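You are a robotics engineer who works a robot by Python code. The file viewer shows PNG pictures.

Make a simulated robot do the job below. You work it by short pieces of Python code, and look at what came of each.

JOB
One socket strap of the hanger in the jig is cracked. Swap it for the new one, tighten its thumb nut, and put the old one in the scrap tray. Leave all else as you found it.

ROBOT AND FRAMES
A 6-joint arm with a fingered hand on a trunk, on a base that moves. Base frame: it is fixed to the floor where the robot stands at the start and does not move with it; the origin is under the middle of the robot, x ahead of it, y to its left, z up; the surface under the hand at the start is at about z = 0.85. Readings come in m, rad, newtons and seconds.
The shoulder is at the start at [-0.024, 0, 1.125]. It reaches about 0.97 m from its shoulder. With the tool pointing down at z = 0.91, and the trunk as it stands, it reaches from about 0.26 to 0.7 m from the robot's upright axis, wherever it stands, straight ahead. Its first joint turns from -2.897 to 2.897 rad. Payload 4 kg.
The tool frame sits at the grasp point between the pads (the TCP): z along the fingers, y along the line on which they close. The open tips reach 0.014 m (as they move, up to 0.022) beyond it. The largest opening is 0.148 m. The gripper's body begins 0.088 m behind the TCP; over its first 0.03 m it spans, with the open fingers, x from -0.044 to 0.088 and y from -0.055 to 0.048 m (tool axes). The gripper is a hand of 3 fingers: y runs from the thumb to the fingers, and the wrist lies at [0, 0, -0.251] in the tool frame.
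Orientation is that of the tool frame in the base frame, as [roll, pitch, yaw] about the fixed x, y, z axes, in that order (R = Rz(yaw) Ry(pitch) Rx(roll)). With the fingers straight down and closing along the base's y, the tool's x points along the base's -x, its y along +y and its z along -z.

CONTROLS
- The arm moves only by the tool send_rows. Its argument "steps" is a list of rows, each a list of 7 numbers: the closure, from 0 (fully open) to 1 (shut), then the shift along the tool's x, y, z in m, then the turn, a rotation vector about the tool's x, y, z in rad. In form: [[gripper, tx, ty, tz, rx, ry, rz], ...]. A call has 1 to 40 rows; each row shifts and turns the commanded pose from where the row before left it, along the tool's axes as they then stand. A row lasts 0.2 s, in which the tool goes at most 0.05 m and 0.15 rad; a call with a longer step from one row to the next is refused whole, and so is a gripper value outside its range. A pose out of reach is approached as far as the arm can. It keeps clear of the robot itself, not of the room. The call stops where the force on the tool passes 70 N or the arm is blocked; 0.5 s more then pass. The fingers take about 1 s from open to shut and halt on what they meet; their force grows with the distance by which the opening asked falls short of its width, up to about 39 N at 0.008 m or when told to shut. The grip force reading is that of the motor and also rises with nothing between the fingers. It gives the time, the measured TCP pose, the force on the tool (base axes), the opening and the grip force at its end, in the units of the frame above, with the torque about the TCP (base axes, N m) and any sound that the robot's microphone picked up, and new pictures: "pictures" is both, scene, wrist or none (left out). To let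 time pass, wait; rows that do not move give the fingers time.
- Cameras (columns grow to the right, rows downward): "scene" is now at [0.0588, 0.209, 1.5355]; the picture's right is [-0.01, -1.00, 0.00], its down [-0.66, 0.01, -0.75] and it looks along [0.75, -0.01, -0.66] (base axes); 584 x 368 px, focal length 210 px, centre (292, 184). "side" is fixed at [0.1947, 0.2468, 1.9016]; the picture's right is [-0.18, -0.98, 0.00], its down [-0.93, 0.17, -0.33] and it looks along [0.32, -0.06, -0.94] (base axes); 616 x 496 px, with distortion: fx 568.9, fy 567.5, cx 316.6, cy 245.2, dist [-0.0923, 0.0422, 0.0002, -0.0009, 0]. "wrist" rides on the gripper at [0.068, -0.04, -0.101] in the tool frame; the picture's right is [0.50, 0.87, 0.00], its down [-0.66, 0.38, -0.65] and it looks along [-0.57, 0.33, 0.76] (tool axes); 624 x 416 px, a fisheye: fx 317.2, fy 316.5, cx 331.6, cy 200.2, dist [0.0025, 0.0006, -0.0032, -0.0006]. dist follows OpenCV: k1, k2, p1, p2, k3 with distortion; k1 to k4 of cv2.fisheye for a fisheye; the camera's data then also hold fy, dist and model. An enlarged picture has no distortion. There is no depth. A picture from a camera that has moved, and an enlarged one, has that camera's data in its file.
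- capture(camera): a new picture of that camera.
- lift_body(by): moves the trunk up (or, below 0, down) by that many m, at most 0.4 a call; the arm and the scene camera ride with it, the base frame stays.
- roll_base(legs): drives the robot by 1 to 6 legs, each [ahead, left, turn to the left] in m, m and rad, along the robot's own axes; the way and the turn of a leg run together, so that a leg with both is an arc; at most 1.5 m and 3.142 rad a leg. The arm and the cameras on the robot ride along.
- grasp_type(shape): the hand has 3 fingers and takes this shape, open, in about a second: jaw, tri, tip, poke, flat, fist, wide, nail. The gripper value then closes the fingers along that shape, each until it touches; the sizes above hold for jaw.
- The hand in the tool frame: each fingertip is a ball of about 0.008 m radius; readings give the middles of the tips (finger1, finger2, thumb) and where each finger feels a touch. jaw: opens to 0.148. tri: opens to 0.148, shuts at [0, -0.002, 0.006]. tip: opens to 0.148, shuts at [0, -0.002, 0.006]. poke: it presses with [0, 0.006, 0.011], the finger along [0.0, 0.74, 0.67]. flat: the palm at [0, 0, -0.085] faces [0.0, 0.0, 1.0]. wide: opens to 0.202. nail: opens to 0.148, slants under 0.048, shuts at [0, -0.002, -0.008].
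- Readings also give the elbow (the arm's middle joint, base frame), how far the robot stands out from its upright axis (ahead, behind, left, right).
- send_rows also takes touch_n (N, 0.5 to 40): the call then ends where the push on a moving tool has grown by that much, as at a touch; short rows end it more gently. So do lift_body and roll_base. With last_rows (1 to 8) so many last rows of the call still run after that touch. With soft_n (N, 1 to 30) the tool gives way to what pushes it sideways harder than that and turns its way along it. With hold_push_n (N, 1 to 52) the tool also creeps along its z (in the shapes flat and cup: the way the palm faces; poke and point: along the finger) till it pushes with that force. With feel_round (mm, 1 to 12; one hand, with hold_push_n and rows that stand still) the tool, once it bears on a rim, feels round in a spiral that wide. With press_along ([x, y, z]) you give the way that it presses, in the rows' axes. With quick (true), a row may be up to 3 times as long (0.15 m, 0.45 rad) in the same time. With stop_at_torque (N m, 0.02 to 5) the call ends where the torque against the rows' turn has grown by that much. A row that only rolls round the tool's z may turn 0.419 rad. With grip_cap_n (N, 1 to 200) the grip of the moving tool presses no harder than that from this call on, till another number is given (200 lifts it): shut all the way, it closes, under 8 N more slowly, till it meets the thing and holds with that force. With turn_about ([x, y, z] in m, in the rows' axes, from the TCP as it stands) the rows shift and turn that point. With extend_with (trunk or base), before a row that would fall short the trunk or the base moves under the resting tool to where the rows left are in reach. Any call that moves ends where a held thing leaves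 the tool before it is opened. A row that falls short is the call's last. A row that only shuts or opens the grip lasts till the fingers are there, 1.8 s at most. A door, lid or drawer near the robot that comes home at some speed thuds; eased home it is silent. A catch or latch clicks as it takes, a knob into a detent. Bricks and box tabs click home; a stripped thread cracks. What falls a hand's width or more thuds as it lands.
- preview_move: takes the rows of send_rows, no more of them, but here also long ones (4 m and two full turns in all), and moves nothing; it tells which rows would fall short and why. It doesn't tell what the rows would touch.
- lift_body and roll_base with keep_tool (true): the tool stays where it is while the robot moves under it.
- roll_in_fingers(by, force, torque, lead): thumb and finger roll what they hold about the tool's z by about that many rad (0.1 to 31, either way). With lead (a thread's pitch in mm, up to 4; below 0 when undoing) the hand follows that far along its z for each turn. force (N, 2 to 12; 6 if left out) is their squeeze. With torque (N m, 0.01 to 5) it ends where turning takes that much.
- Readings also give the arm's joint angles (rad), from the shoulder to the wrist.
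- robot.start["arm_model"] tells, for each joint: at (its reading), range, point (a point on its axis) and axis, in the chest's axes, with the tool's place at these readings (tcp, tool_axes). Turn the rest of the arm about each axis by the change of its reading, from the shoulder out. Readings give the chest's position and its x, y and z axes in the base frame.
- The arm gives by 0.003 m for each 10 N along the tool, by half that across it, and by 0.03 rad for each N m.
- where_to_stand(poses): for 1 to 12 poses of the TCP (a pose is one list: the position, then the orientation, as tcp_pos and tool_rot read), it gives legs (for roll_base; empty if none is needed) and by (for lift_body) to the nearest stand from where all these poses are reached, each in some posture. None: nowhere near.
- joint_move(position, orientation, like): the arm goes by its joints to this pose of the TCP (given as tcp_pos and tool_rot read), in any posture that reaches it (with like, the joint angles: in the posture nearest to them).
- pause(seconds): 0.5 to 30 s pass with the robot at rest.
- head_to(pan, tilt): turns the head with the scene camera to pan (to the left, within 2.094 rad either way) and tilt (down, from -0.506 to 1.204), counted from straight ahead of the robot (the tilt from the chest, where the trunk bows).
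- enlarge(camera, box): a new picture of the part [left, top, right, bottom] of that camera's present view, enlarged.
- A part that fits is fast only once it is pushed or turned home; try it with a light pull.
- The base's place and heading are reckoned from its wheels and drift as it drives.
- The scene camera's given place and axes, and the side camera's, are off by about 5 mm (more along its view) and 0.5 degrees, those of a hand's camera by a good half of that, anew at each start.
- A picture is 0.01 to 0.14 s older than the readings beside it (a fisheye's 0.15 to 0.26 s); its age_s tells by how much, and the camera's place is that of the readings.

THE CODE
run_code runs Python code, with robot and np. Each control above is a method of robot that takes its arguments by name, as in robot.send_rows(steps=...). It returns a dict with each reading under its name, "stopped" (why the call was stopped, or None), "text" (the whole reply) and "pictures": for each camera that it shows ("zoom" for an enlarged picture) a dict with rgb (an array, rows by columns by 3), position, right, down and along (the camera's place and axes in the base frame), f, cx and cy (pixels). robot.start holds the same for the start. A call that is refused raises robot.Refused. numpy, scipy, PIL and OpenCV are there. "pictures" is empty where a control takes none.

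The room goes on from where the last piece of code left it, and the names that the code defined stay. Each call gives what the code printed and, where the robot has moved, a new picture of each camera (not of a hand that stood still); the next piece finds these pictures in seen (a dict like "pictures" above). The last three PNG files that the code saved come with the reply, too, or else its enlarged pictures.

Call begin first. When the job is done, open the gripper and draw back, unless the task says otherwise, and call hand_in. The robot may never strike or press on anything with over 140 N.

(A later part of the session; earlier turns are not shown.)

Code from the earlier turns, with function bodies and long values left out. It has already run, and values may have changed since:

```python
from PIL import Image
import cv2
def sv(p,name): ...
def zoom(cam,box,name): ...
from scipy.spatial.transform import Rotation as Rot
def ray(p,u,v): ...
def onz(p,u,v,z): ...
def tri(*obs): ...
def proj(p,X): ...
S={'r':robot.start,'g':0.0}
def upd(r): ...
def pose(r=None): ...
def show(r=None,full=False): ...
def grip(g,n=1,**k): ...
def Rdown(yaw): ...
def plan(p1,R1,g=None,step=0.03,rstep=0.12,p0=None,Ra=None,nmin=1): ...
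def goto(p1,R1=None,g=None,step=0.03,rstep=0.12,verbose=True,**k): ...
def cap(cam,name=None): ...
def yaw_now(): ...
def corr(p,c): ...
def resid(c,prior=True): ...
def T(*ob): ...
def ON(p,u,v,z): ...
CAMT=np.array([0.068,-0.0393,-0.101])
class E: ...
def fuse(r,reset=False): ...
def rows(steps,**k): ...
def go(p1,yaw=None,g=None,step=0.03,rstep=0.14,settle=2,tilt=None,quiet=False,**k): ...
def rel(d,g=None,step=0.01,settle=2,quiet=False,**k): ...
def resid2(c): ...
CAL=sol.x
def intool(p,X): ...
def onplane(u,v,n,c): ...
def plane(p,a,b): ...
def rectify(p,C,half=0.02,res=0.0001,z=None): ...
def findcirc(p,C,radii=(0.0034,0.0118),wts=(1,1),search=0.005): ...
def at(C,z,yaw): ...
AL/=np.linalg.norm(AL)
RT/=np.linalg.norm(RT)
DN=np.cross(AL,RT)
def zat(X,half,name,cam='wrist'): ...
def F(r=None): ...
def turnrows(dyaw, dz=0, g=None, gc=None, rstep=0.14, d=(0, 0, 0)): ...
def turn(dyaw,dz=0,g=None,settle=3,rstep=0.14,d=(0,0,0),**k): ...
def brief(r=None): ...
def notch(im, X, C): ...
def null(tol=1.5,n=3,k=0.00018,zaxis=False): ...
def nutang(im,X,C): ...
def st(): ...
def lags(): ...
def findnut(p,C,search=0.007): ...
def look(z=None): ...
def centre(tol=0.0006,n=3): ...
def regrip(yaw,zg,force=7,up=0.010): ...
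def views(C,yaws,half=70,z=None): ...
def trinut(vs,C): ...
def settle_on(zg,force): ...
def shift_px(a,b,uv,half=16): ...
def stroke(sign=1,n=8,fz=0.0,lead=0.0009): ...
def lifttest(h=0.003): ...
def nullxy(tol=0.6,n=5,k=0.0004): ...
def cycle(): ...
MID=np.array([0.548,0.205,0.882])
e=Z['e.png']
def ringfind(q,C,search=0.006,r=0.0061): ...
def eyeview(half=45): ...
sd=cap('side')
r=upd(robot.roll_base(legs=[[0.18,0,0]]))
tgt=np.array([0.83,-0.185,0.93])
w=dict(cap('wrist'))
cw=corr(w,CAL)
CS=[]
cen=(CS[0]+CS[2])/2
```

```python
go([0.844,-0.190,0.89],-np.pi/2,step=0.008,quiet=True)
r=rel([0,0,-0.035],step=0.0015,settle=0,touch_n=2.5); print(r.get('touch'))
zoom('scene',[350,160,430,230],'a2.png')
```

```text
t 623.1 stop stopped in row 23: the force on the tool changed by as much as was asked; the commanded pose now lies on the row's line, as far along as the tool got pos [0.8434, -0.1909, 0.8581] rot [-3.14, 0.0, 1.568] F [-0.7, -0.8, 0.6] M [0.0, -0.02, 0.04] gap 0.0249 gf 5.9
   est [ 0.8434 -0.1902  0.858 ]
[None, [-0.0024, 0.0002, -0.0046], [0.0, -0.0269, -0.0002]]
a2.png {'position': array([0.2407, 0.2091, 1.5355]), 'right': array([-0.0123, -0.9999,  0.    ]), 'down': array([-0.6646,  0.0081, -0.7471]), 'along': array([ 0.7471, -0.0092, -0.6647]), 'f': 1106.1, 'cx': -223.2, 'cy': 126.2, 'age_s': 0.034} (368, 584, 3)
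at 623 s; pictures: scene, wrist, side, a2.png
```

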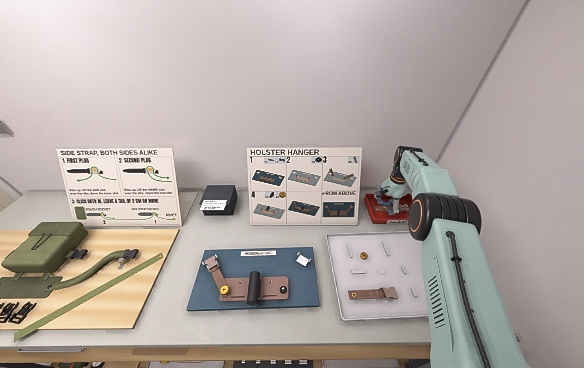

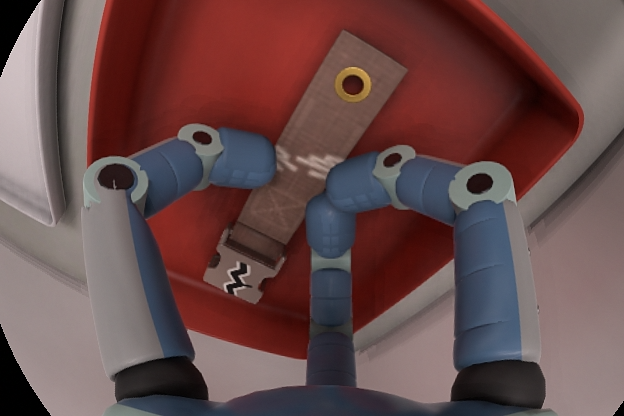

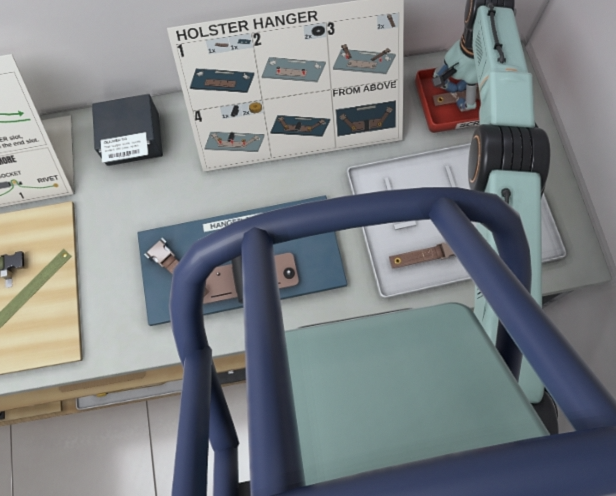

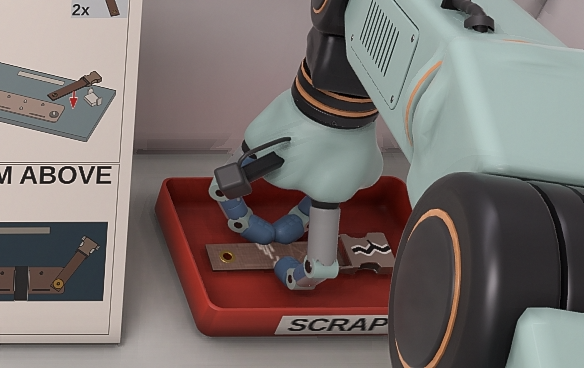

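```python
r=grip(0.68,3); st(); print(r['fingertips'],r.get('touch')); q,im=eyeview()
rel([-0.003,0,0.001],step=0.001,quiet=True); st(); print(S['r'].get('touch'))
rel([0,0,0.02],step=0.004,quiet=True); st()
rel([0,0,0.06],step=0.01,quiet=True); st()
zoom('scene',[350,160,430,230],'a2.png')
```

```text
yaw -1.57 z 0.8580 Ft [0.1 0.  0.1] Mz -0.06 gap 0.0489 gf 0.0 lag [ 0.4 -0.4 -0.3] rad [32.1 32.2 31.6] 
[[0.0276, 0.0164, -0.008], [-0.0277, 0.0165, -0.0078], [-0.0003, -0.0316, -0.0082]] None
   eye in tool [ 0.0419 -0.0135 -0.0042] world [ 0.83   -0.1482  0.8622]
yaw -1.57 z 0.8585 Ft [-0.1 -0.1  0.1] Mz 0.0 gap 0.0489 gf 0.1 lag [ 0.4 -0.4 -0.3] rad [32.1 32.2 31.6] 
None
yaw -1.57 z 0.8790 Ft [-0.4  0.1 -0.3] Mz 0.0 gap 0.0489 gf 0.1 lag [ 0.4 -0.4 -0.3] rad [32.1 32.2 31.6] 
yaw -1.57 z 0.9387 Ft [ 0.7 -0.4 -0.3] Mz 0.02 gap 0.0489 gf 0.0 lag [ 0.4 -0.4 -0.3] rad [32.1 32.2 31.6] 
a2.png {'position': array([0.2408, 0.2091, 1.5355]), 'right': array([-0.0123, -0.9999,  0.    ]), 'down': array([-0.6647,  0.0082, -0.7471]), 'along': array([ 0.747 , -0.0092, -0.6648]), 'f': 1106.1, 'cx': -223.2, 'cy': 126.2, 'age_s': 0.03} (368, 584, 3)
at 629 s; pictures: scene, wrist, side, a2.png
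```

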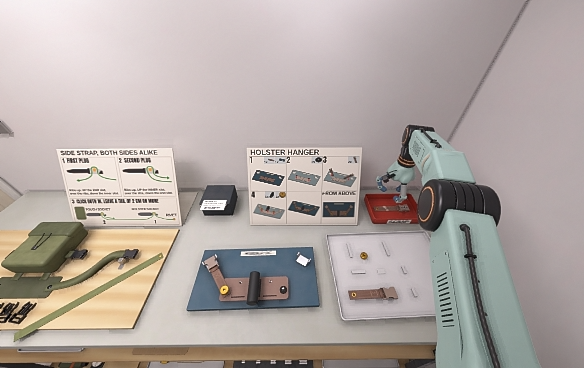

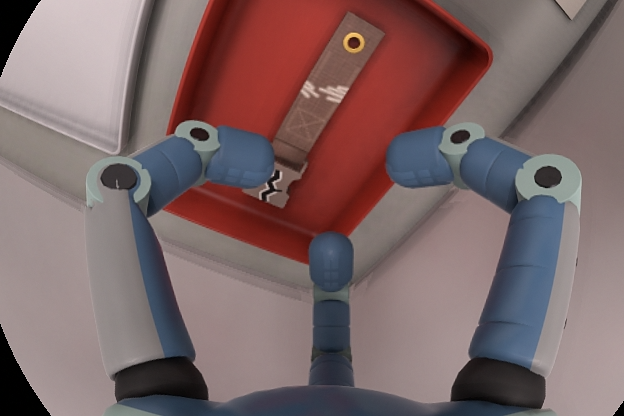

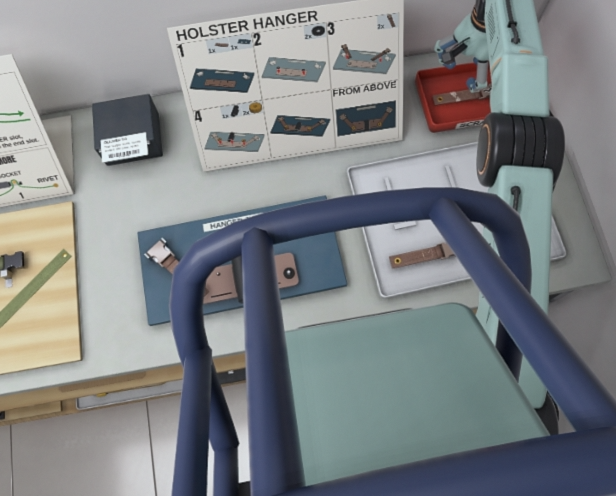

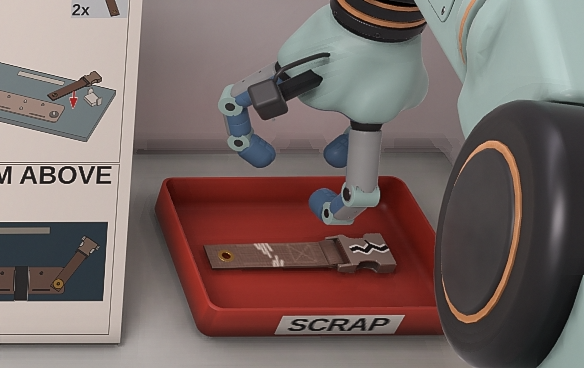

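```python
go([0.72,-0.18,0.965],-np.pi/2,quiet=True)
r=upd(robot.roll_base(legs=[[-0.18,0,0]])); print(r['robot x, y, heading'],r['stopped']); fuse(r,True); S['yaw']=yaw_now()
V=[]
for i,y in enumerate([-2.7,-0.59,1.5]):
    go([MID[0],MID[1],0.96],y,g=0.0,quiet=True); 
    V.append(zat(MID,135,'v%d.png'%i))
```

```text
[0.0013, -0.0009, -0.003] None
at 643 s; pictures: scene, wrist, side, v0.png, v1.png, v2.png
```

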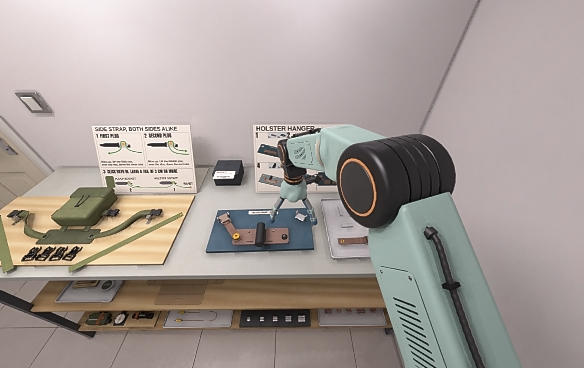

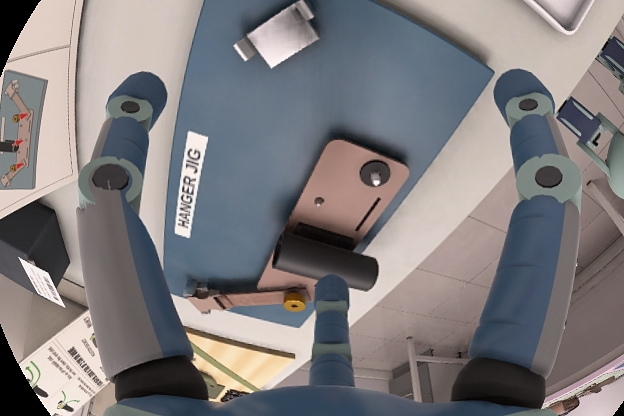

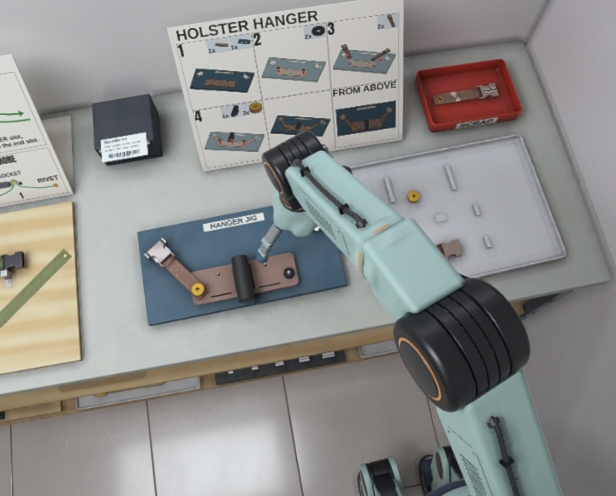

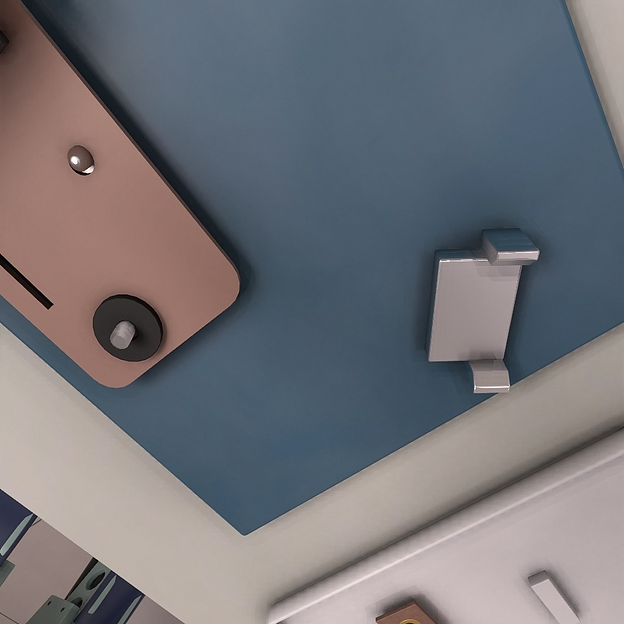

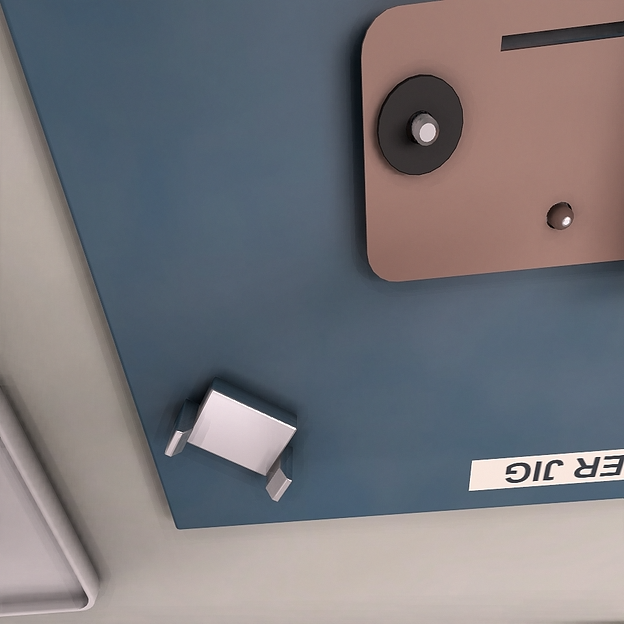

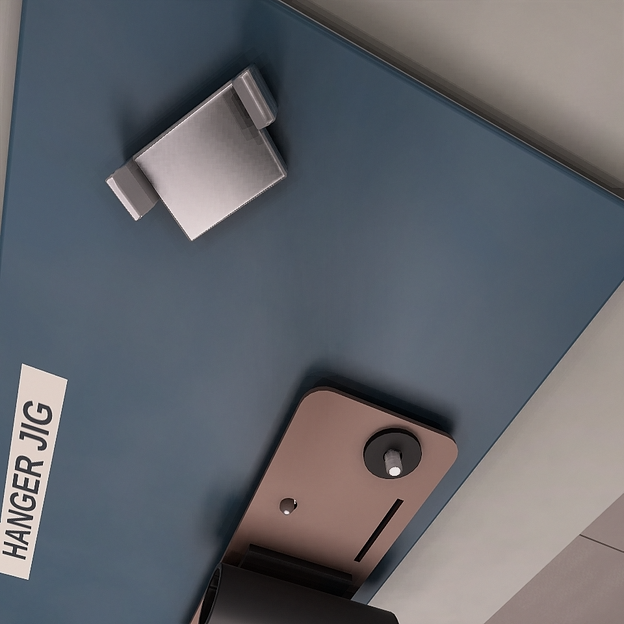

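```python
v0,v1,v2=V; Q2={}
for k,ob in {'studtip':[(v0,120,338),(v1,428,132),(v2,394,471)],'washer':[(v0,128,329),(v1,421,125),(v2,392,455)],
 'pedL':[(v0,438,259),(v1,296,429),(v2,191,240)],'pedR':[(v0,428,361),(v1,212,391),(v2,286,176)],
 'pLf':[(v0,539,251),(v1,277,502),(v2,106,181)],'pLn':[(v0,497,252),(v1,291,480),(v2,136,221)],
 'pRf':[(v0,510,392),(v1,165,452),(v2,252,66)],'pRn':[(v0,474,392),(v1,176,431),(v2,276,115)],
 'pin':[(v0,75,160),(v1,567,221),(v2,286,512)]}.items():
    Q2[k],res=T(*ob); print(k,Q2[k],res)
NEST=(Q2['pLf']+Q2['pLn']+Q2['pRf']+Q2['pRn'])/4; d=NEST-Q2['studtip']; print(NEST,np.degrees(np.arctan2(d[1],d[0])),np.linalg.norm(d[:2]))
go([0.497,-0.02,0.95],-np.pi/2+0.02,g=0.68,quiet=True)
go([0.497,-0.02,0.89],-np.pi/2+0.02,step=0.01,quiet=True)
q=zat(np.array([0.49,-0.02,0.862]),170,'g0.png')
C=np.array([0.488,0.028,0.862]); qe=zat(C,45,None); X,im=ringfind(qe,C,search=0.008); print(X,intool(qe,X)); Image.fromarray(im).save('r1.png')
```

```text
studtip [0.497  0.239  0.8894] [0.0008, 0.0006, 0.0007]
washer [0.4969 0.2383 0.8805] [0.0007, 0.0006, 0.0007]
pedL [0.591  0.1975 0.8772] [0.0003, 0.0007, 0.0004]
pedR [0.5722 0.1691 0.8783] [0.0004, 0.0007, 0.0006]
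pLf [0.6154 0.1881 0.8904] [0.0006, 0.0007, 0.0006]
pLn [0.6057 0.1945 0.8897] [0.0005, 0.0008, 0.0007]
pRf [0.5901 0.1493 0.8888] [0.0011, 0.0004, 0.0008]
pRn [0.5808 0.1559 0.8892] [0.0005, 0.0004, 0.0004]
pin [0.5226 0.2805 0.8831] [0.0004, 0.0004, 0.0004]
[0.598  0.1719 0.8895] -33.571812833182584 0.12119318475892528
[0.4884 0.0232 0.862 ] [ 0.0442 -0.0074  0.0292]
at 650 s; pictures: scene, wrist, side, g0.png, r1.png
```

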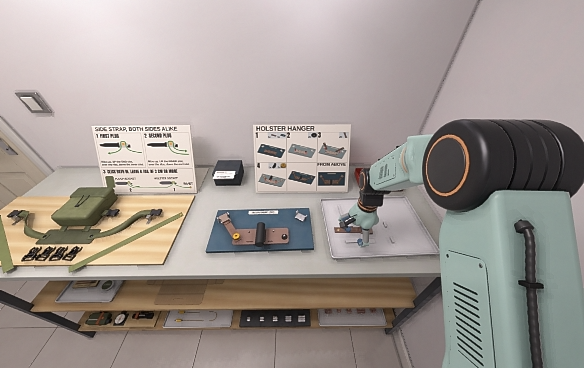

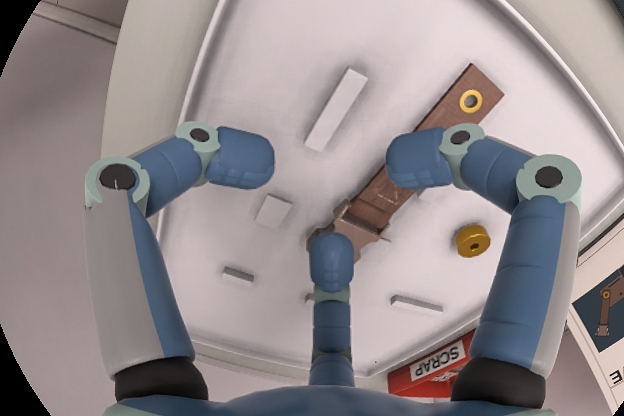

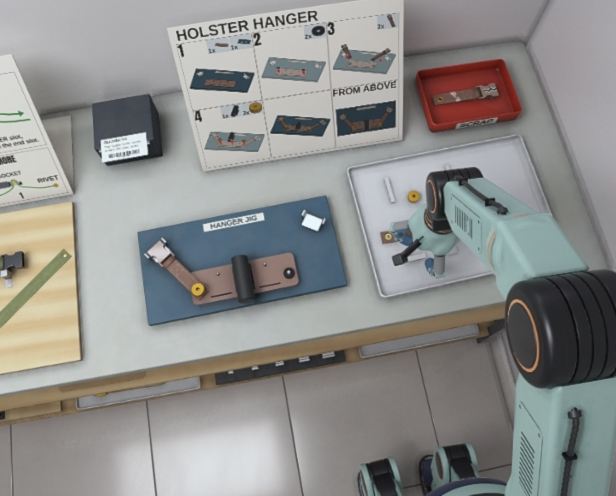

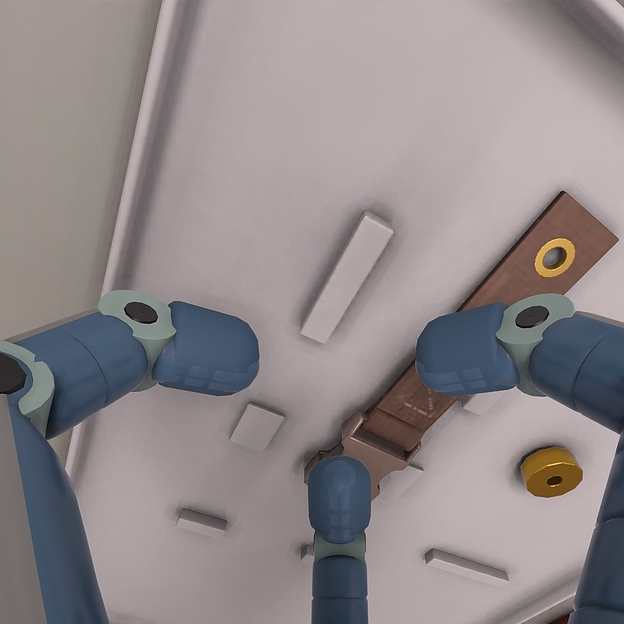

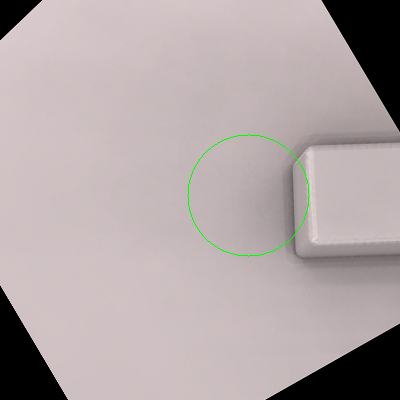

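```python
print(S['r']['text'])
ns=np.array([0.535,-0.02,0.86]); W=[]
go([0.52,-0.02,0.95],-np.pi/2,step=0.015,quiet=True)
for i,y in enumerate([-2.1,0,1.7]):
    go([0.535,-0.02,0.95],y,g=0.0,quiet=True); W.append(zat(ns,140,'w%d.png'%i))
```

```text
time: 650.1
tcp_pos: [0.4964, -0.0222, 0.8928]
tool_rot: [-3.139, 0.004, 1.593]
wrist_force: [-0.9, 1.3, -0.1]
mean force: [0.07, -0.29, -0.54]
moment: [0.01, 0.04, 0.03]
finger_gap: 0.0485
grasp_force: 0.0
shape: nail
fingertips: [[0.027, 0.0168, -0.0087], [-0.0269, 0.0165, -0.0088], [0.0003, -0.0323, -0.0076]]
joint angles: [0.04, 0.581, 0.0, 1.733, 0.003, 0.698, -0.065]
elbow: [0.2467, -0.0107, 1.383]
joints allow a turn about the tool's z of: [2.967, -2.967]
trunk travel left (down, up): [-0.275, 0.042]
robot x, y, heading: [0.0009, -0.0009, -0.003]
stands out: [0.549, 0.278, 0.336, 0.26]
chest position: [-0.0556, -0.0001, 1.1297]
chest axes: [[0.9912, -0.0013, -0.1322], [0.0013, 1.0, 0.0], [0.1322, -0.0002, 0.9912]]
head pan, tilt: [-0.012, 0.728]
at 659 s; pictures: scene, wrist, side, w0.png, w1.png, w2.png
```

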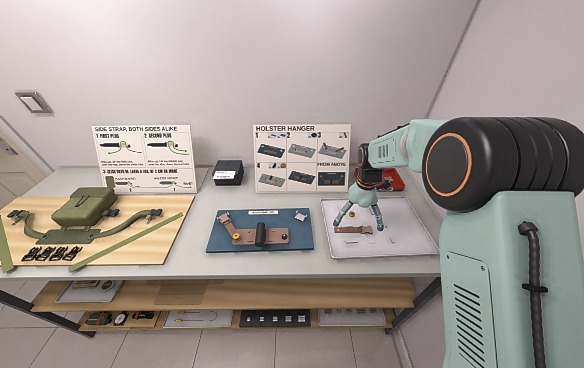

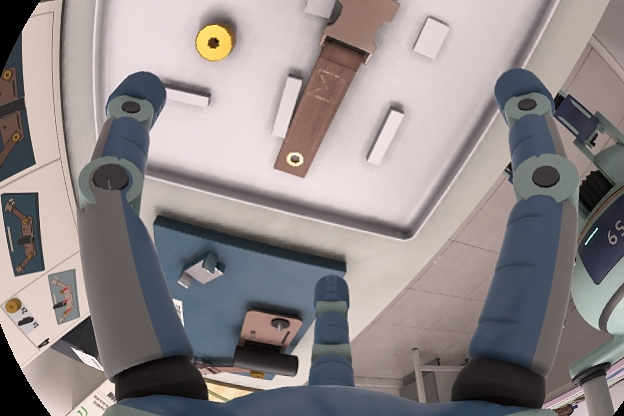

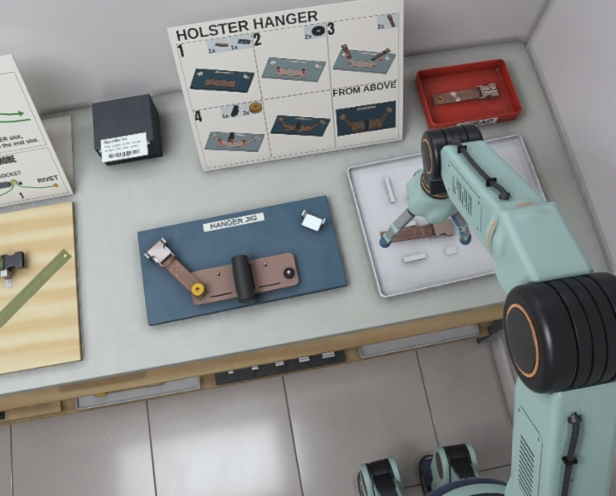

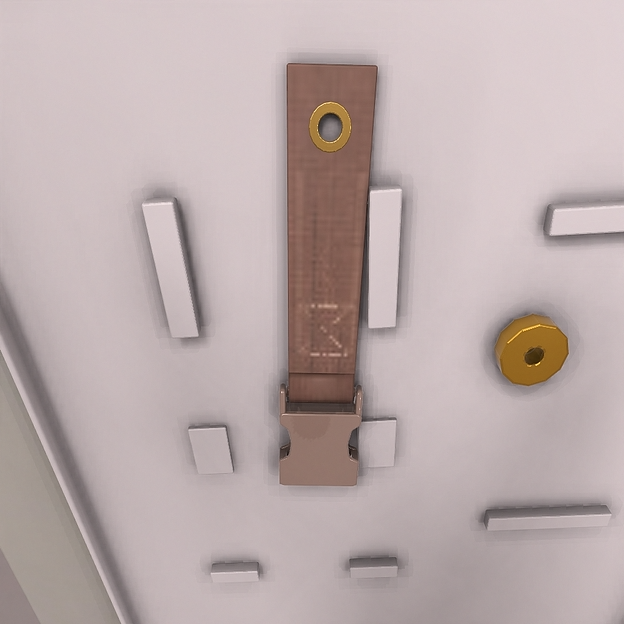

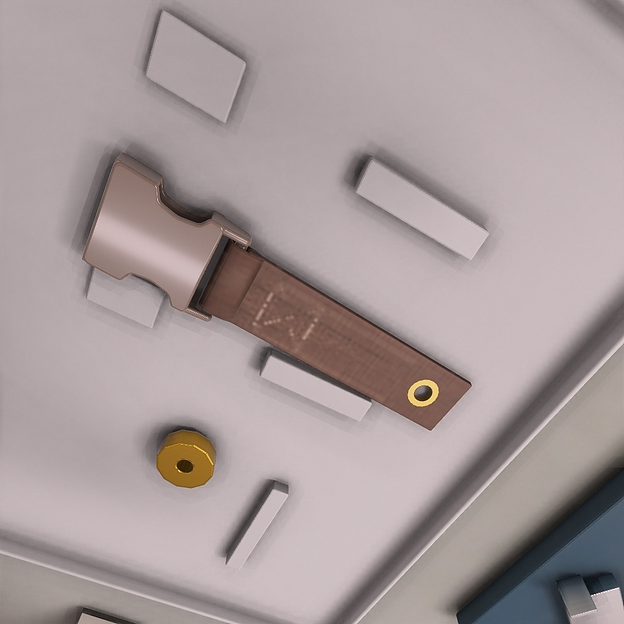

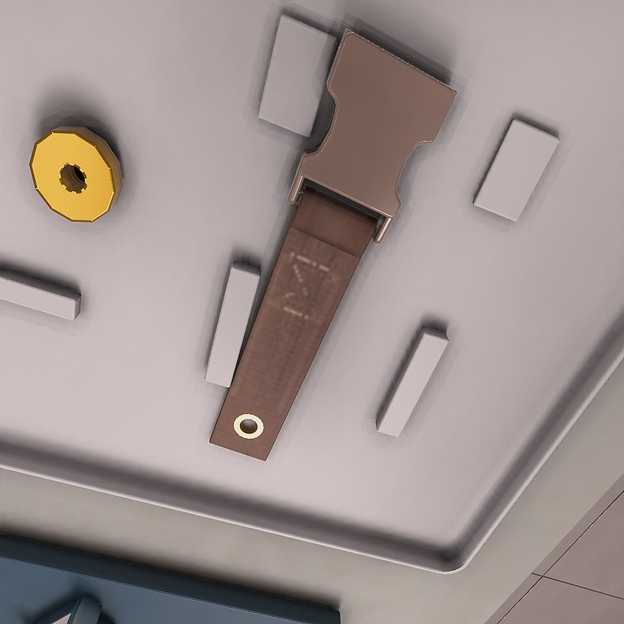

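```python
w0,w1,w2=W; Q3={}
for k,ob in {'eye':[(w0,330,127),(w1,423,393),(w2,249,426)],'A':[(w0,288,65),(w1,472,384),(w2,266,461)],'B':[(w0,378,66),(w1,430,430),(w2,209,442)],
 'loopA':[(w0,289,373),(w1,263,260),(w2,361,258)],'loopB':[(w0,355,373),(w1,231,323),(w2,292,228)],
 'farA':[(w0,280,485),(w1,117,161),(w2,455,92)],'farB':[(w0,357,483),(w1,83,258),(w2,347,30)],
 'blk_a':[(w0,370,190),(w1,371,403),(w2,229,388)],'blk_b':[(w0,402,189),(w1,360,420),(w2,205,380)],'blk_c':[(w0,369,328),(w1,272,353),(w2,260,271)],'blk_d':[(w0,396,326),(w1,260,374),(w2,232,263)],
 'rest_a':[(w0,143,203),(w1,487,234),(w2,396,437)],'rest_b':[(w0,175,202),(w1,472,260),(w2,376,431)],'rest_c':[(w0,171,337),(w1,372,159),(w2,448,338)],'rest_d':[(w0,199,336),(w1,357,189),(w2,424,331)],
 'pad':[(w0,394,465),(w1,87,298),(w2,282,15)],'nut':[(w0,534,355),(w1,185,466),(w2,73,178)]}.items():
    Q3[k],res=T(*ob); print(k,Q3[k],res)
ax=(Q3['farA']+Q3['farB'])/2-Q3['eye']; print(np.degrees(np.arctan2(ax[1],ax[0])),np.linalg.norm(ax[:2]))
u=ax*[1,1,0]/np.linalg.norm(ax[:2]); n=np.array([-u[1],u[0],0])
for k in Q3: print(k,((Q3[k]-Q3['eye'])@u*1e3).round(1),((Q3[k]-Q3['eye'])@n*1e3).round(1),Q3[k][2].round(4))
```

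```text
eye [0.5384 0.0329 0.8634] [0.0039, 0.0017, 0.0048]
A [0.5259 0.0463 0.863 ] [0.0053, 0.0018, 0.0066]
B [0.5502 0.0461 0.8653] [0.0049, 0.0024, 0.0054]
loopA [ 0.528  -0.0436  0.8581] [0.0018, 0.001, 0.0019]
loopB [ 0.5527 -0.0425  0.8612] [0.0014, 0.0011, 0.0024]
farA [ 0.5252 -0.0955  0.8587] [0.006, 0.0026, 0.0069]
farB [ 0.5587 -0.094   0.8608] [0.0052, 0.003, 0.0079]
blk_a [0.5514 0.018  0.8663] [0.0027, 0.002, 0.003]
blk_b [0.5604 0.0185 0.8669] [0.0029, 0.0021, 0.0029]
blk_c [ 0.5561 -0.0249  0.8609] [0.0008, 0.0011, 0.0016]
blk_d [ 0.5655 -0.0241  0.8623] [0.0005, 0.0019, 0.0022]
rest_a [0.4816 0.0133 0.8592] [0.0027, 0.0041, 0.0064]
rest_b [0.491  0.0141 0.8601] [0.003, 0.0036, 0.006]
rest_c [ 0.4842 -0.0309  0.8542] [0.0015, 0.0045, 0.0045]
rest_d [ 0.4941 -0.0299  0.8551] [0.0009, 0.0037, 0.0034]
pad [ 0.5748 -0.089   0.8553] [0.0048, 0.004, 0.0085]
nut [ 0.6125 -0.0305  0.8746] [0.0007, 0.0058, 0.0061]
-88.41600667970731 0.1276938445974759
eye 0.0 0.0 0.8634
A -13.8 -12.1 0.863
B -12.8 12.1 0.8653
loopA 76.2 -12.6 0.8581
loopB 75.8 12.2 0.8612
farA 128.0 -16.7 0.8587
farB 127.4 16.7 0.8608
blk_a 15.3 12.6 0.8663
blk_b 15.0 21.5 0.8669
blk_c 58.3 16.1 0.8609
blk_d 57.7 25.4 0.8623
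rest_a 18.0 -57.4 0.8592
rest_b 17.5 -48.0 0.8601
rest_c 62.3 -56.0 0.8542
rest_d 61.6 -46.0 0.8551
pad 122.8 33.0 0.8553
nut 65.4 72.3 0.8746
at 659 s; pictures: none, as the robot has not moved
```

```python
print(S['r']['text']); print(yaw_now(), Rot.from_matrix(E.R.T@pose()[1]).as_rotvec())
_old_fuse=fuse
def fuse(r,reset=False):
    if not reset and np.linalg.norm(Rot.from_matrix(E.R.T@pose(r)[1]).as_rotvec())>0.03:
        print('rotation estimate reset'); reset=True
    _old_fuse(r,reset)
fuse(S['r'],True); S['yaw']=yaw_now()
w2.update(position=E.p+E.R@CAMT,right=E.R@RT,down=E.R@DN,along=E.R@AL,tcp=(E.p.copy(),E.R.copy()))
OB3={'eye':[(w0,330,127),(w1,423,393),(w2,249,426)],'A':[(w0,288,65),(w1,472,384),(w2,266,461)],'B':[(w0,378,66),(w1,430,430),(w2,209,442)],
 'loopA':[(w0,289,373),(w1,263,260),(w2,361,258)],'loopB':[(w0,355,373),(w1,231,323),(w2,292,228)],
 'farA':[(w0,280,485),(w1,117,161),(w2,455,92)],'farB':[(w0,357,483),(w1,83,258),(w2,347,30)],
 'blk_a':[(w0,370,190),(w1,371,403),(w2,229,388)],'blk_b':[(w0,402,189),(w1,360,420),(w2,205,380)],'blk_c':[(w0,369,328),(w1,272,353),(w2,260,271)],'blk_d':[(w0,396,326),(w1,260,374),(w2,232,263)],
 'rest_a':[(w0,143,203),(w1,487,234),(w2,396,437)],'rest_b':[(w0,175,202),(w1,472,260),(w2,376,431)],'rest_c':[(w0,171,337),(w1,372,159),(w2,448,338)],'rest_d':[(w0,199,336),(w1,357,189),(w2,424,331)],
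 'pad':[(w0,394,465),(w1,87,298),(w2,282,15)],'nut':[(w0,534,355),(w1,185,466),(w2,73,178)]}
RES={}
for k,ob in OB3.items(): Q3[k],RES[k]=T(*ob)
ax=(Q3['farA']+Q3['farB'])/2-Q3['eye']; print(np.degrees(np.arctan2(ax[1],ax[0])),np.linalg.norm(ax[:2]))
u=ax*[1,1,0]/np.linalg.norm(ax[:2]); n=np.array([-u[1],u[0],0])
for k in Q3: print(k,Q3[k],'s %.1f n %.1f'%((Q3[k]-Q3['eye'])@u*1e3,(Q3[k]-Q3['eye'])@n*1e3),RES[k])
```

```text
time: 659.4
tcp_pos: [0.5342, -0.0188, 0.9482]
tool_rot: [3.141, -0.018, -1.716]
wrist_force: [-0.4, 0.1, -0.5]
moment: [-0.01, 0.0, -0.04]
finger_gap: 0.147
grasp_force: 0.1
shape: nail
fingertips: [[0.0715, 0.0419, 0.006], [-0.0712, 0.0413, 0.006], [0.0001, -0.0815, 0.0065]]
joint angles: [0.024, 0.564, 0.0, 1.557, -0.017, 0.89, -3.009]
elbow: [0.2423, -0.0066, 1.3882]
out of reach, approached as far as the arm can: row 12 (row 12: joint 6 at its end (1 is at the shoulder); short by 0.002 m and 0.14 rad)
joints allow a turn about the tool's z of: [5.934, 0.0]
trunk travel left (down, up): [-0.275, 0.042]
robot x, y, heading: [0.0009, -0.001, -0.003]
stands out: [0.628, 0.278, 0.335, 0.26]
chest position: [-0.0556, -0.0002, 1.1297]
chest axes: [[0.9912, -0.0013, -0.1322], [0.0013, 1.0, 0.0001], [0.1322, -0.0003, 0.9912]]
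head pan, tilt: [-0.012, 0.728]
1.4255926535897934 [-0.0018  0.0107  0.1646]
-91.91771783472606 0.1281088974227603
eye [0.5417 0.0343 0.8577] s 0.0 n 0.0 [0.0002, 0.0006, 0.0008]
A [0.5296 0.049  0.857 ] s -14.2 n -12.5 [0.0004, 0.0004, 0.0007]
B [0.5549 0.0482 0.8568] s -14.3 n 12.7 [0.0002, 0.0004, 0.0006]
loopA [ 0.5265 -0.0433  0.8609] s 78.1 n -12.6 [0.0001, 0.0004, 0.0005]
loopB [ 0.5512 -0.0436  0.8613] s 77.6 n 12.1 [0.0004, 0.0006, 0.001]
farA [ 0.521  -0.093   0.8665] s 127.9 n -16.4 [0.0004, 0.0007, 0.0005]
farB [ 0.5537 -0.0944  0.8644] s 128.3 n 16.4 [0.0002, 0.0003, 0.0004]
blk_a [0.5541 0.0182 0.8609] s 15.7 n 13.0 [0.0003, 0.0005, 0.0005]
blk_b [0.5635 0.0185 0.8605] s 15.1 n 22.3 [0.0003, 0.0004, 0.0006]
blk_c [ 0.5559 -0.0262  0.859 ] s 60.0 n 16.2 [0.0004, 0.0013, 0.001]
blk_d [ 0.5655 -0.0258  0.8593] s 59.3 n 25.9 [0.0002, 0.0007, 0.0007]
rest_a [0.4838 0.0159 0.8606] s 20.4 n -57.2 [0.0003, 0.0004, 0.0004]
rest_b [0.493  0.0163 0.8607] s 19.6 n -48.0 [0.0006, 0.0009, 0.0006]
rest_c [ 0.4847 -0.0284  0.8597] s 64.6 n -54.9 [0.0006, 0.001, 0.0009]
rest_d [ 0.4942 -0.0279  0.8597] s 63.8 n -45.3 [0.0004, 0.001, 0.0006]
pad [ 0.5705 -0.0912  0.8562] s 124.5 n 33.0 [0.0001, 0.0003, 0.0004]
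nut [ 0.6155 -0.0349  0.866 ] s 66.7 n 76.1 [0.0002, 0.0005, 0.0005]
at 659 s; pictures: none, as the robot has not moved
```

```python
psi=np.arctan2(-u[1],-u[0])-np.pi/2; print(psi)
GA=Q3['eye']+0.1125*u
go([GA[0],GA[1],0.93],psi,g=0.68,quiet=True)
go([GA[0],GA[1],0.88],psi,step=0.01)
q=zat(np.array([GA[0],GA[1],0.865]),90,'g0.png')
im,a_=rectify(q,np.array([GA[0],GA[1],0.8655]),half=0.04,res=0.000125); 
c=im.shape[0]//2; cv2.drawMarker(im,(c,c),(0,255,0)); Image.fromarray(im).save('r1.png')
```

```text
-0.0334704903401859
t 663.9 stop None pos [0.5375, -0.0791, 0.8792] rot [-3.141, 0.002, 3.111] F [0.1, -0.1, 0.3] M [0.0, 0.04, -0.03] gap 0.0485 gf 0.0
   est [ 0.5378 -0.0785  0.8795]
at 664 s; pictures: scene, wrist, side, g0.png, r1.png
```

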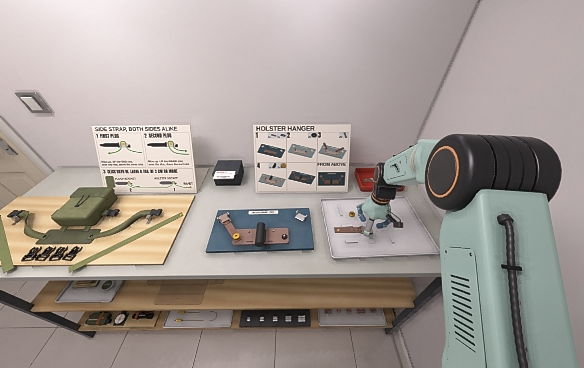

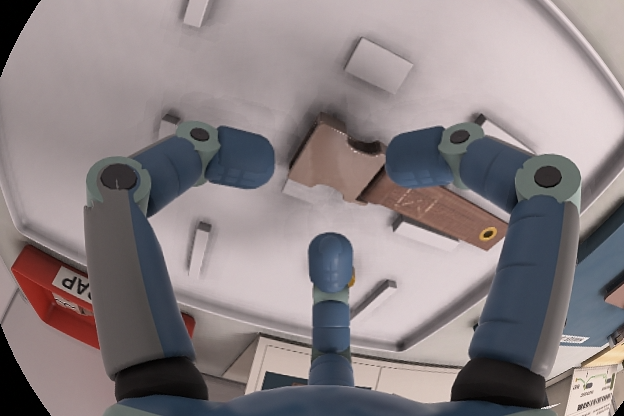

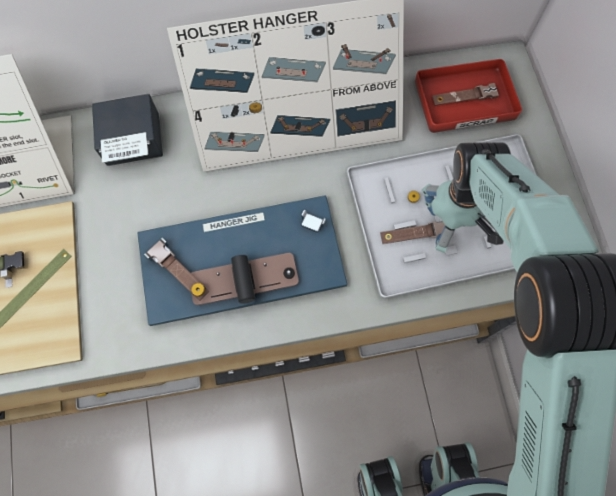

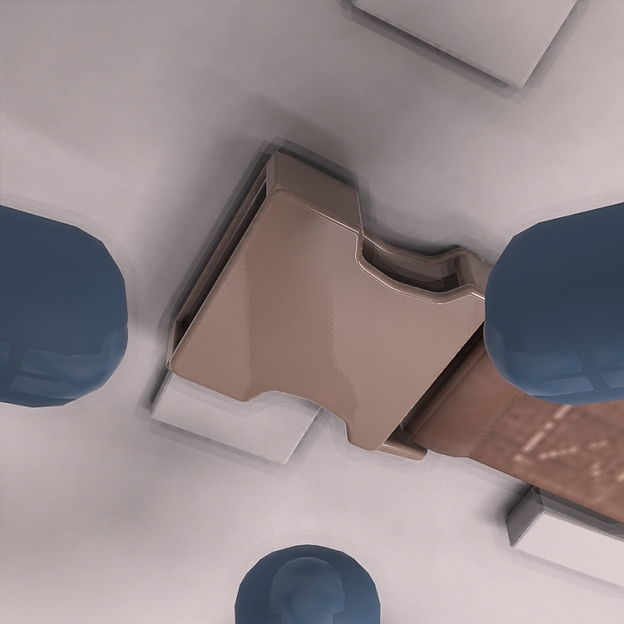

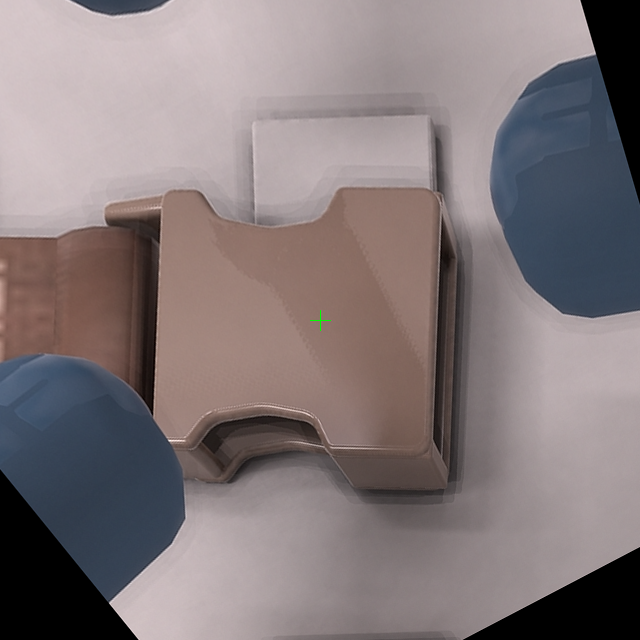

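```python
r=rel([0,0,0.858-E.p[2]],step=0.0015,settle=0,touch_n=2.5); print(r.get('touch'))
if not r['stopped'] or E.p[2]<0.8595:
    grip(1.0,1,grip_cap_n=7); r=grip(1.0,7); st(); print(r['fingertips'],r.get('touch'))
q=zat(np.array([GA[0],GA[1]+0.01,0.865]),110,'g0.png')
zoom('side',[370,205,470,275],'a2.png')
```

```text
t 667.3 stop None pos [0.5383, -0.0786, 0.859] rot [-3.141, 0.003, 3.111] F [0.2, 1.0, 0.6] M [0.01, 0.04, 0.0] gap 0.0485 gf 0.1
   est [ 0.5379 -0.0786  0.8582]
None
yaw -0.03 z 0.8582 Ft [ 0.7  0.2 -0.3] Mz 0.01 gap 0.0198 gf 4.7 lag [-0.9 -0.2  0.1] rad [24.4 23.8 10.4] 
[[0.0216, 0.0114, -0.0086], [-0.0205, 0.0121, -0.0098], [0.0001, -0.0104, -0.0096]] [[0.0157, 0.0097, -0.0085], [-0.0149, 0.0098, -0.0067], [0.0005, -0.0044, -0.0078]]
a2.png {'position': array([0.1947, 0.2468, 1.9016]), 'right': array([-0.1823, -0.9832,  0.    ]), 'down': array([-0.9287,  0.1722, -0.3284]), 'along': array([ 0.3229, -0.0599, -0.9445]), 'f': 3465.4, 'cx': -325.9, 'cy': 282.4, 'age_s': 0.101} (500, 616, 3)
at 671 s; pictures: scene, wrist, side, g0.png, a2.png
```

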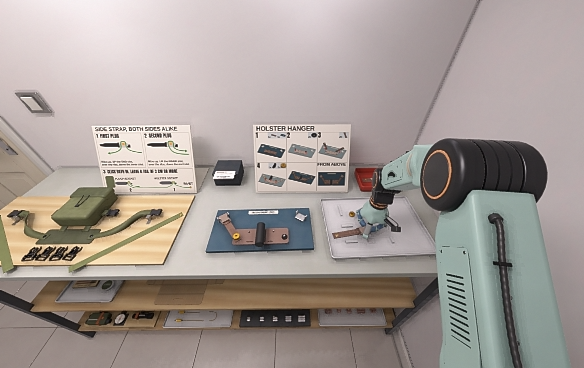

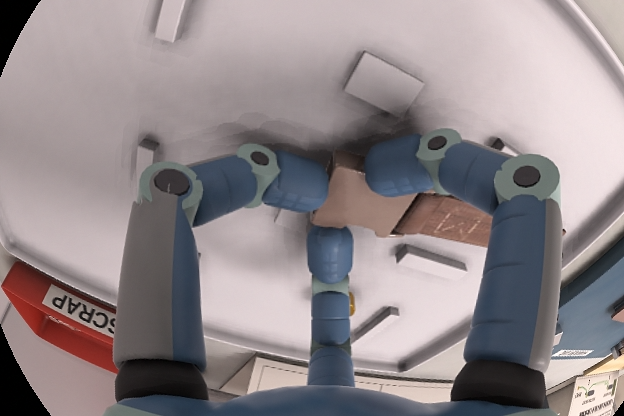

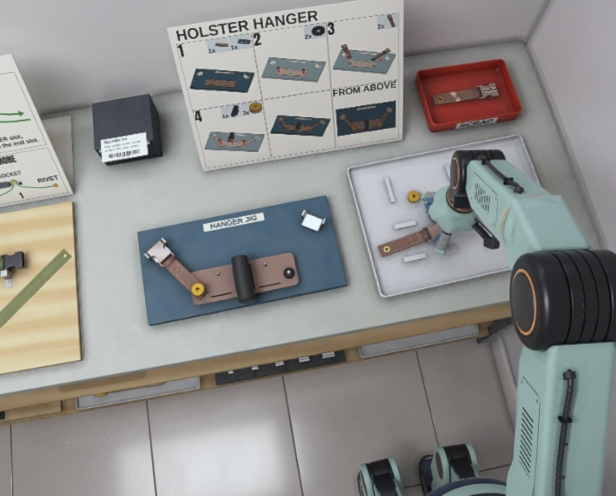

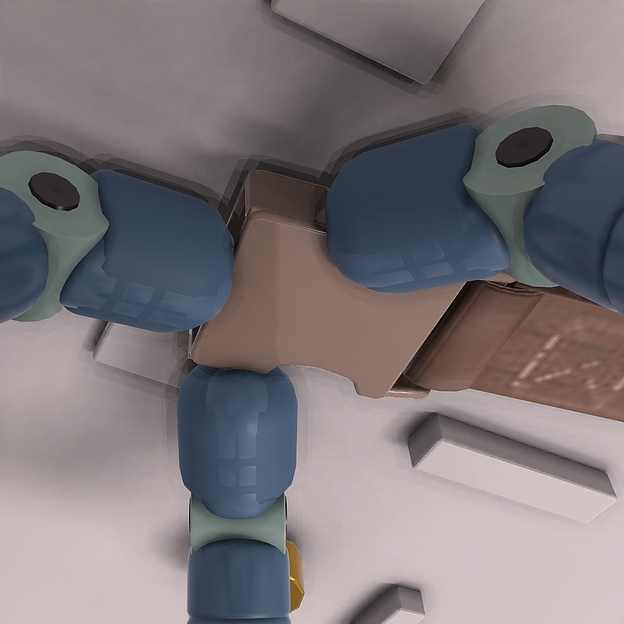

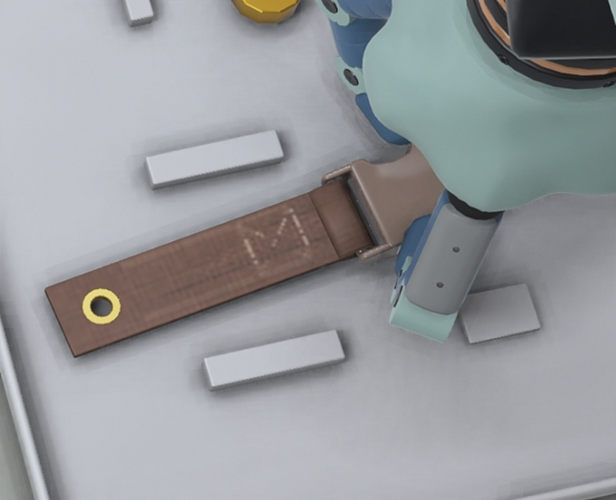

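```python
rel([0,0,0.013],step=0.002,settle=4,quiet=True); st(); print(S['r'].get('touch'))
zs=zoom('side',[370,205,470,275],'a2.png'); zc=zoom('scene',[325,212,385,252],'b2.png')
q=zat(np.array([0.53,-0.04,0.875]),130,'g0.png')
```

```text
yaw -0.03 z 0.8711 Ft [ 0.  -0.2 -0. ] Mz 0.01 gap 0.0195 gf 4.7 lag [-0.9  0.8  0.1] rad [23.7 22.8 10.4] 
[[0.0159, 0.0083, -0.0075], [-0.0152, 0.0112, -0.0032], [0.0012, -0.0041, -0.0081]]
a2.png {'position': array([0.1947, 0.2468, 1.9016]), 'right': array([-0.1823, -0.9832,  0.    ]), 'down': array([-0.9287,  0.1722, -0.3284]), 'along': array([ 0.3229, -0.0599, -0.9445]), 'f': 3465.4, 'cx': -325.9, 'cy': 282.4, 'age_s': 0.074} (500, 616, 3)
b2.png {'position': array([0.0571, 0.2092, 1.5355]), 'right': array([-0.0129, -0.9999,  0.    ]), 'down': array([-0.6647,  0.0086, -0.7471]), 'along': array([ 0.747 , -0.0096, -0.6647]), 'f': 1935.8, 'cx': -287.6, 'cy': -257.6, 'age_s': 0.047} (368, 584, 3)
at 673 s; pictures: scene, wrist, side, a2.png, b2.png, g0.png
```

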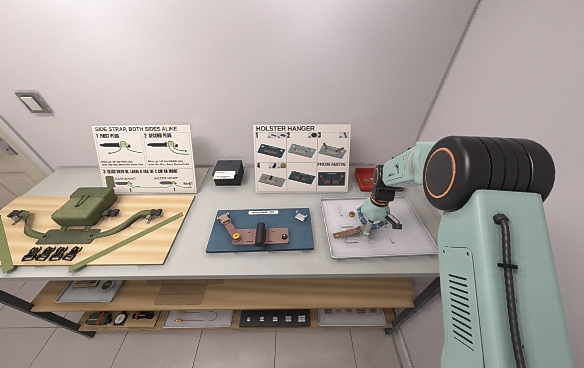

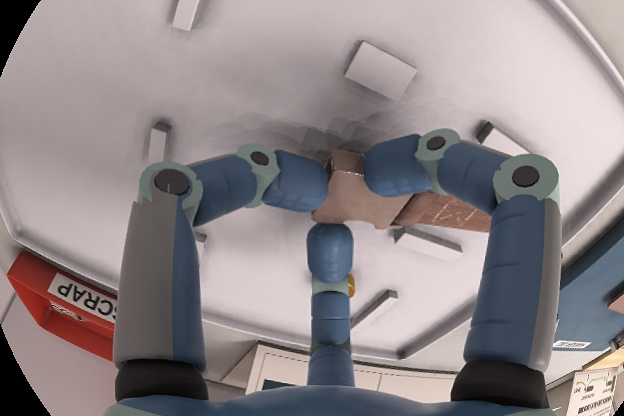

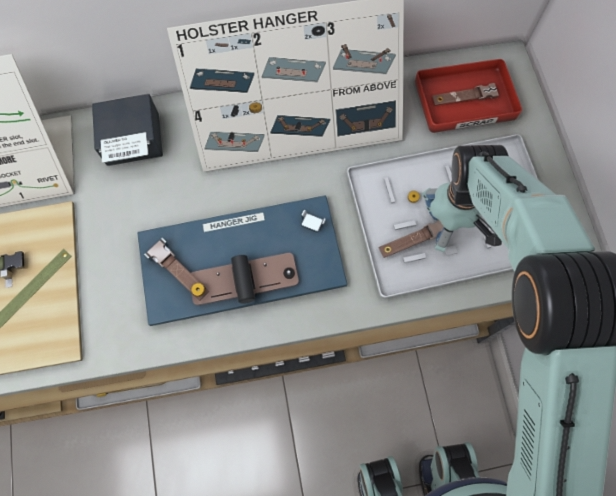

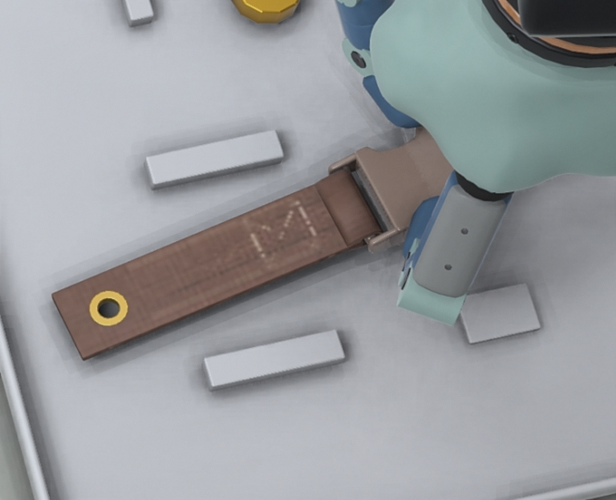

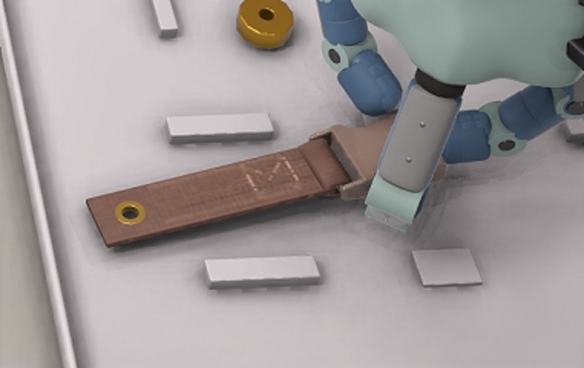

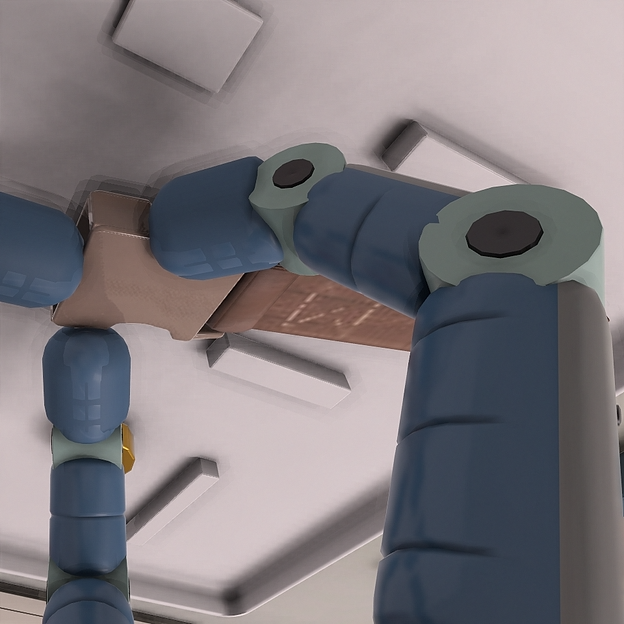

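```python
def soff(p,refs):
    return np.mean([Q3[k]-onz(p,u_,v_,0.8602) for k,u_,v_ in refs],0)*[1,1,0]
refs=[('rest_b',205,359),('rest_a',211,387),('rest_d',338,331),('rest_c',344,358),('blk_b',146,157),('blk_a',152,185),('blk_d',276,130),('blk_c',282,156)]
for k,u_,v_ in refs: print(k,Q3[k]-onz(zs,u_,v_,0.8602))
SOFF=soff(zs,refs)
eye=onz(zs,108,308,0.859)+SOFF; lp=onz(zs,333,214,0.870)+SOFF
print(SOFF,eye,lp,np.linalg.norm(lp-eye),np.degrees(np.arctan2(*(lp-eye)[[1,0]])),E.p)
print('pad',onz(zs,500,314,0.856)+SOFF)
```

```text
rest_b [-0.002  -0.0043  0.0005]
rest_a [-0.0018 -0.005   0.0004]
rest_d [-0.0022 -0.005  -0.0005]
rest_c [-0.0026 -0.0058 -0.0005]
blk_b [-0.0016 -0.0049  0.0003]
blk_a [-0.0012 -0.0055  0.0007]
blk_d [-0.001  -0.0058 -0.0009]
blk_c [-0.0016 -0.0065 -0.0012]
[-0.0018 -0.0054 -0.    ] [0.5158 0.0414 0.859 ] [ 0.5301 -0.0338  0.87  ] 0.07725059267204731 -79.20999027919387 [ 0.5379 -0.0785  0.8711]
pad [ 0.492  -0.0815  0.856 ]
at 673 s; pictures: none, as the robot has not moved
```

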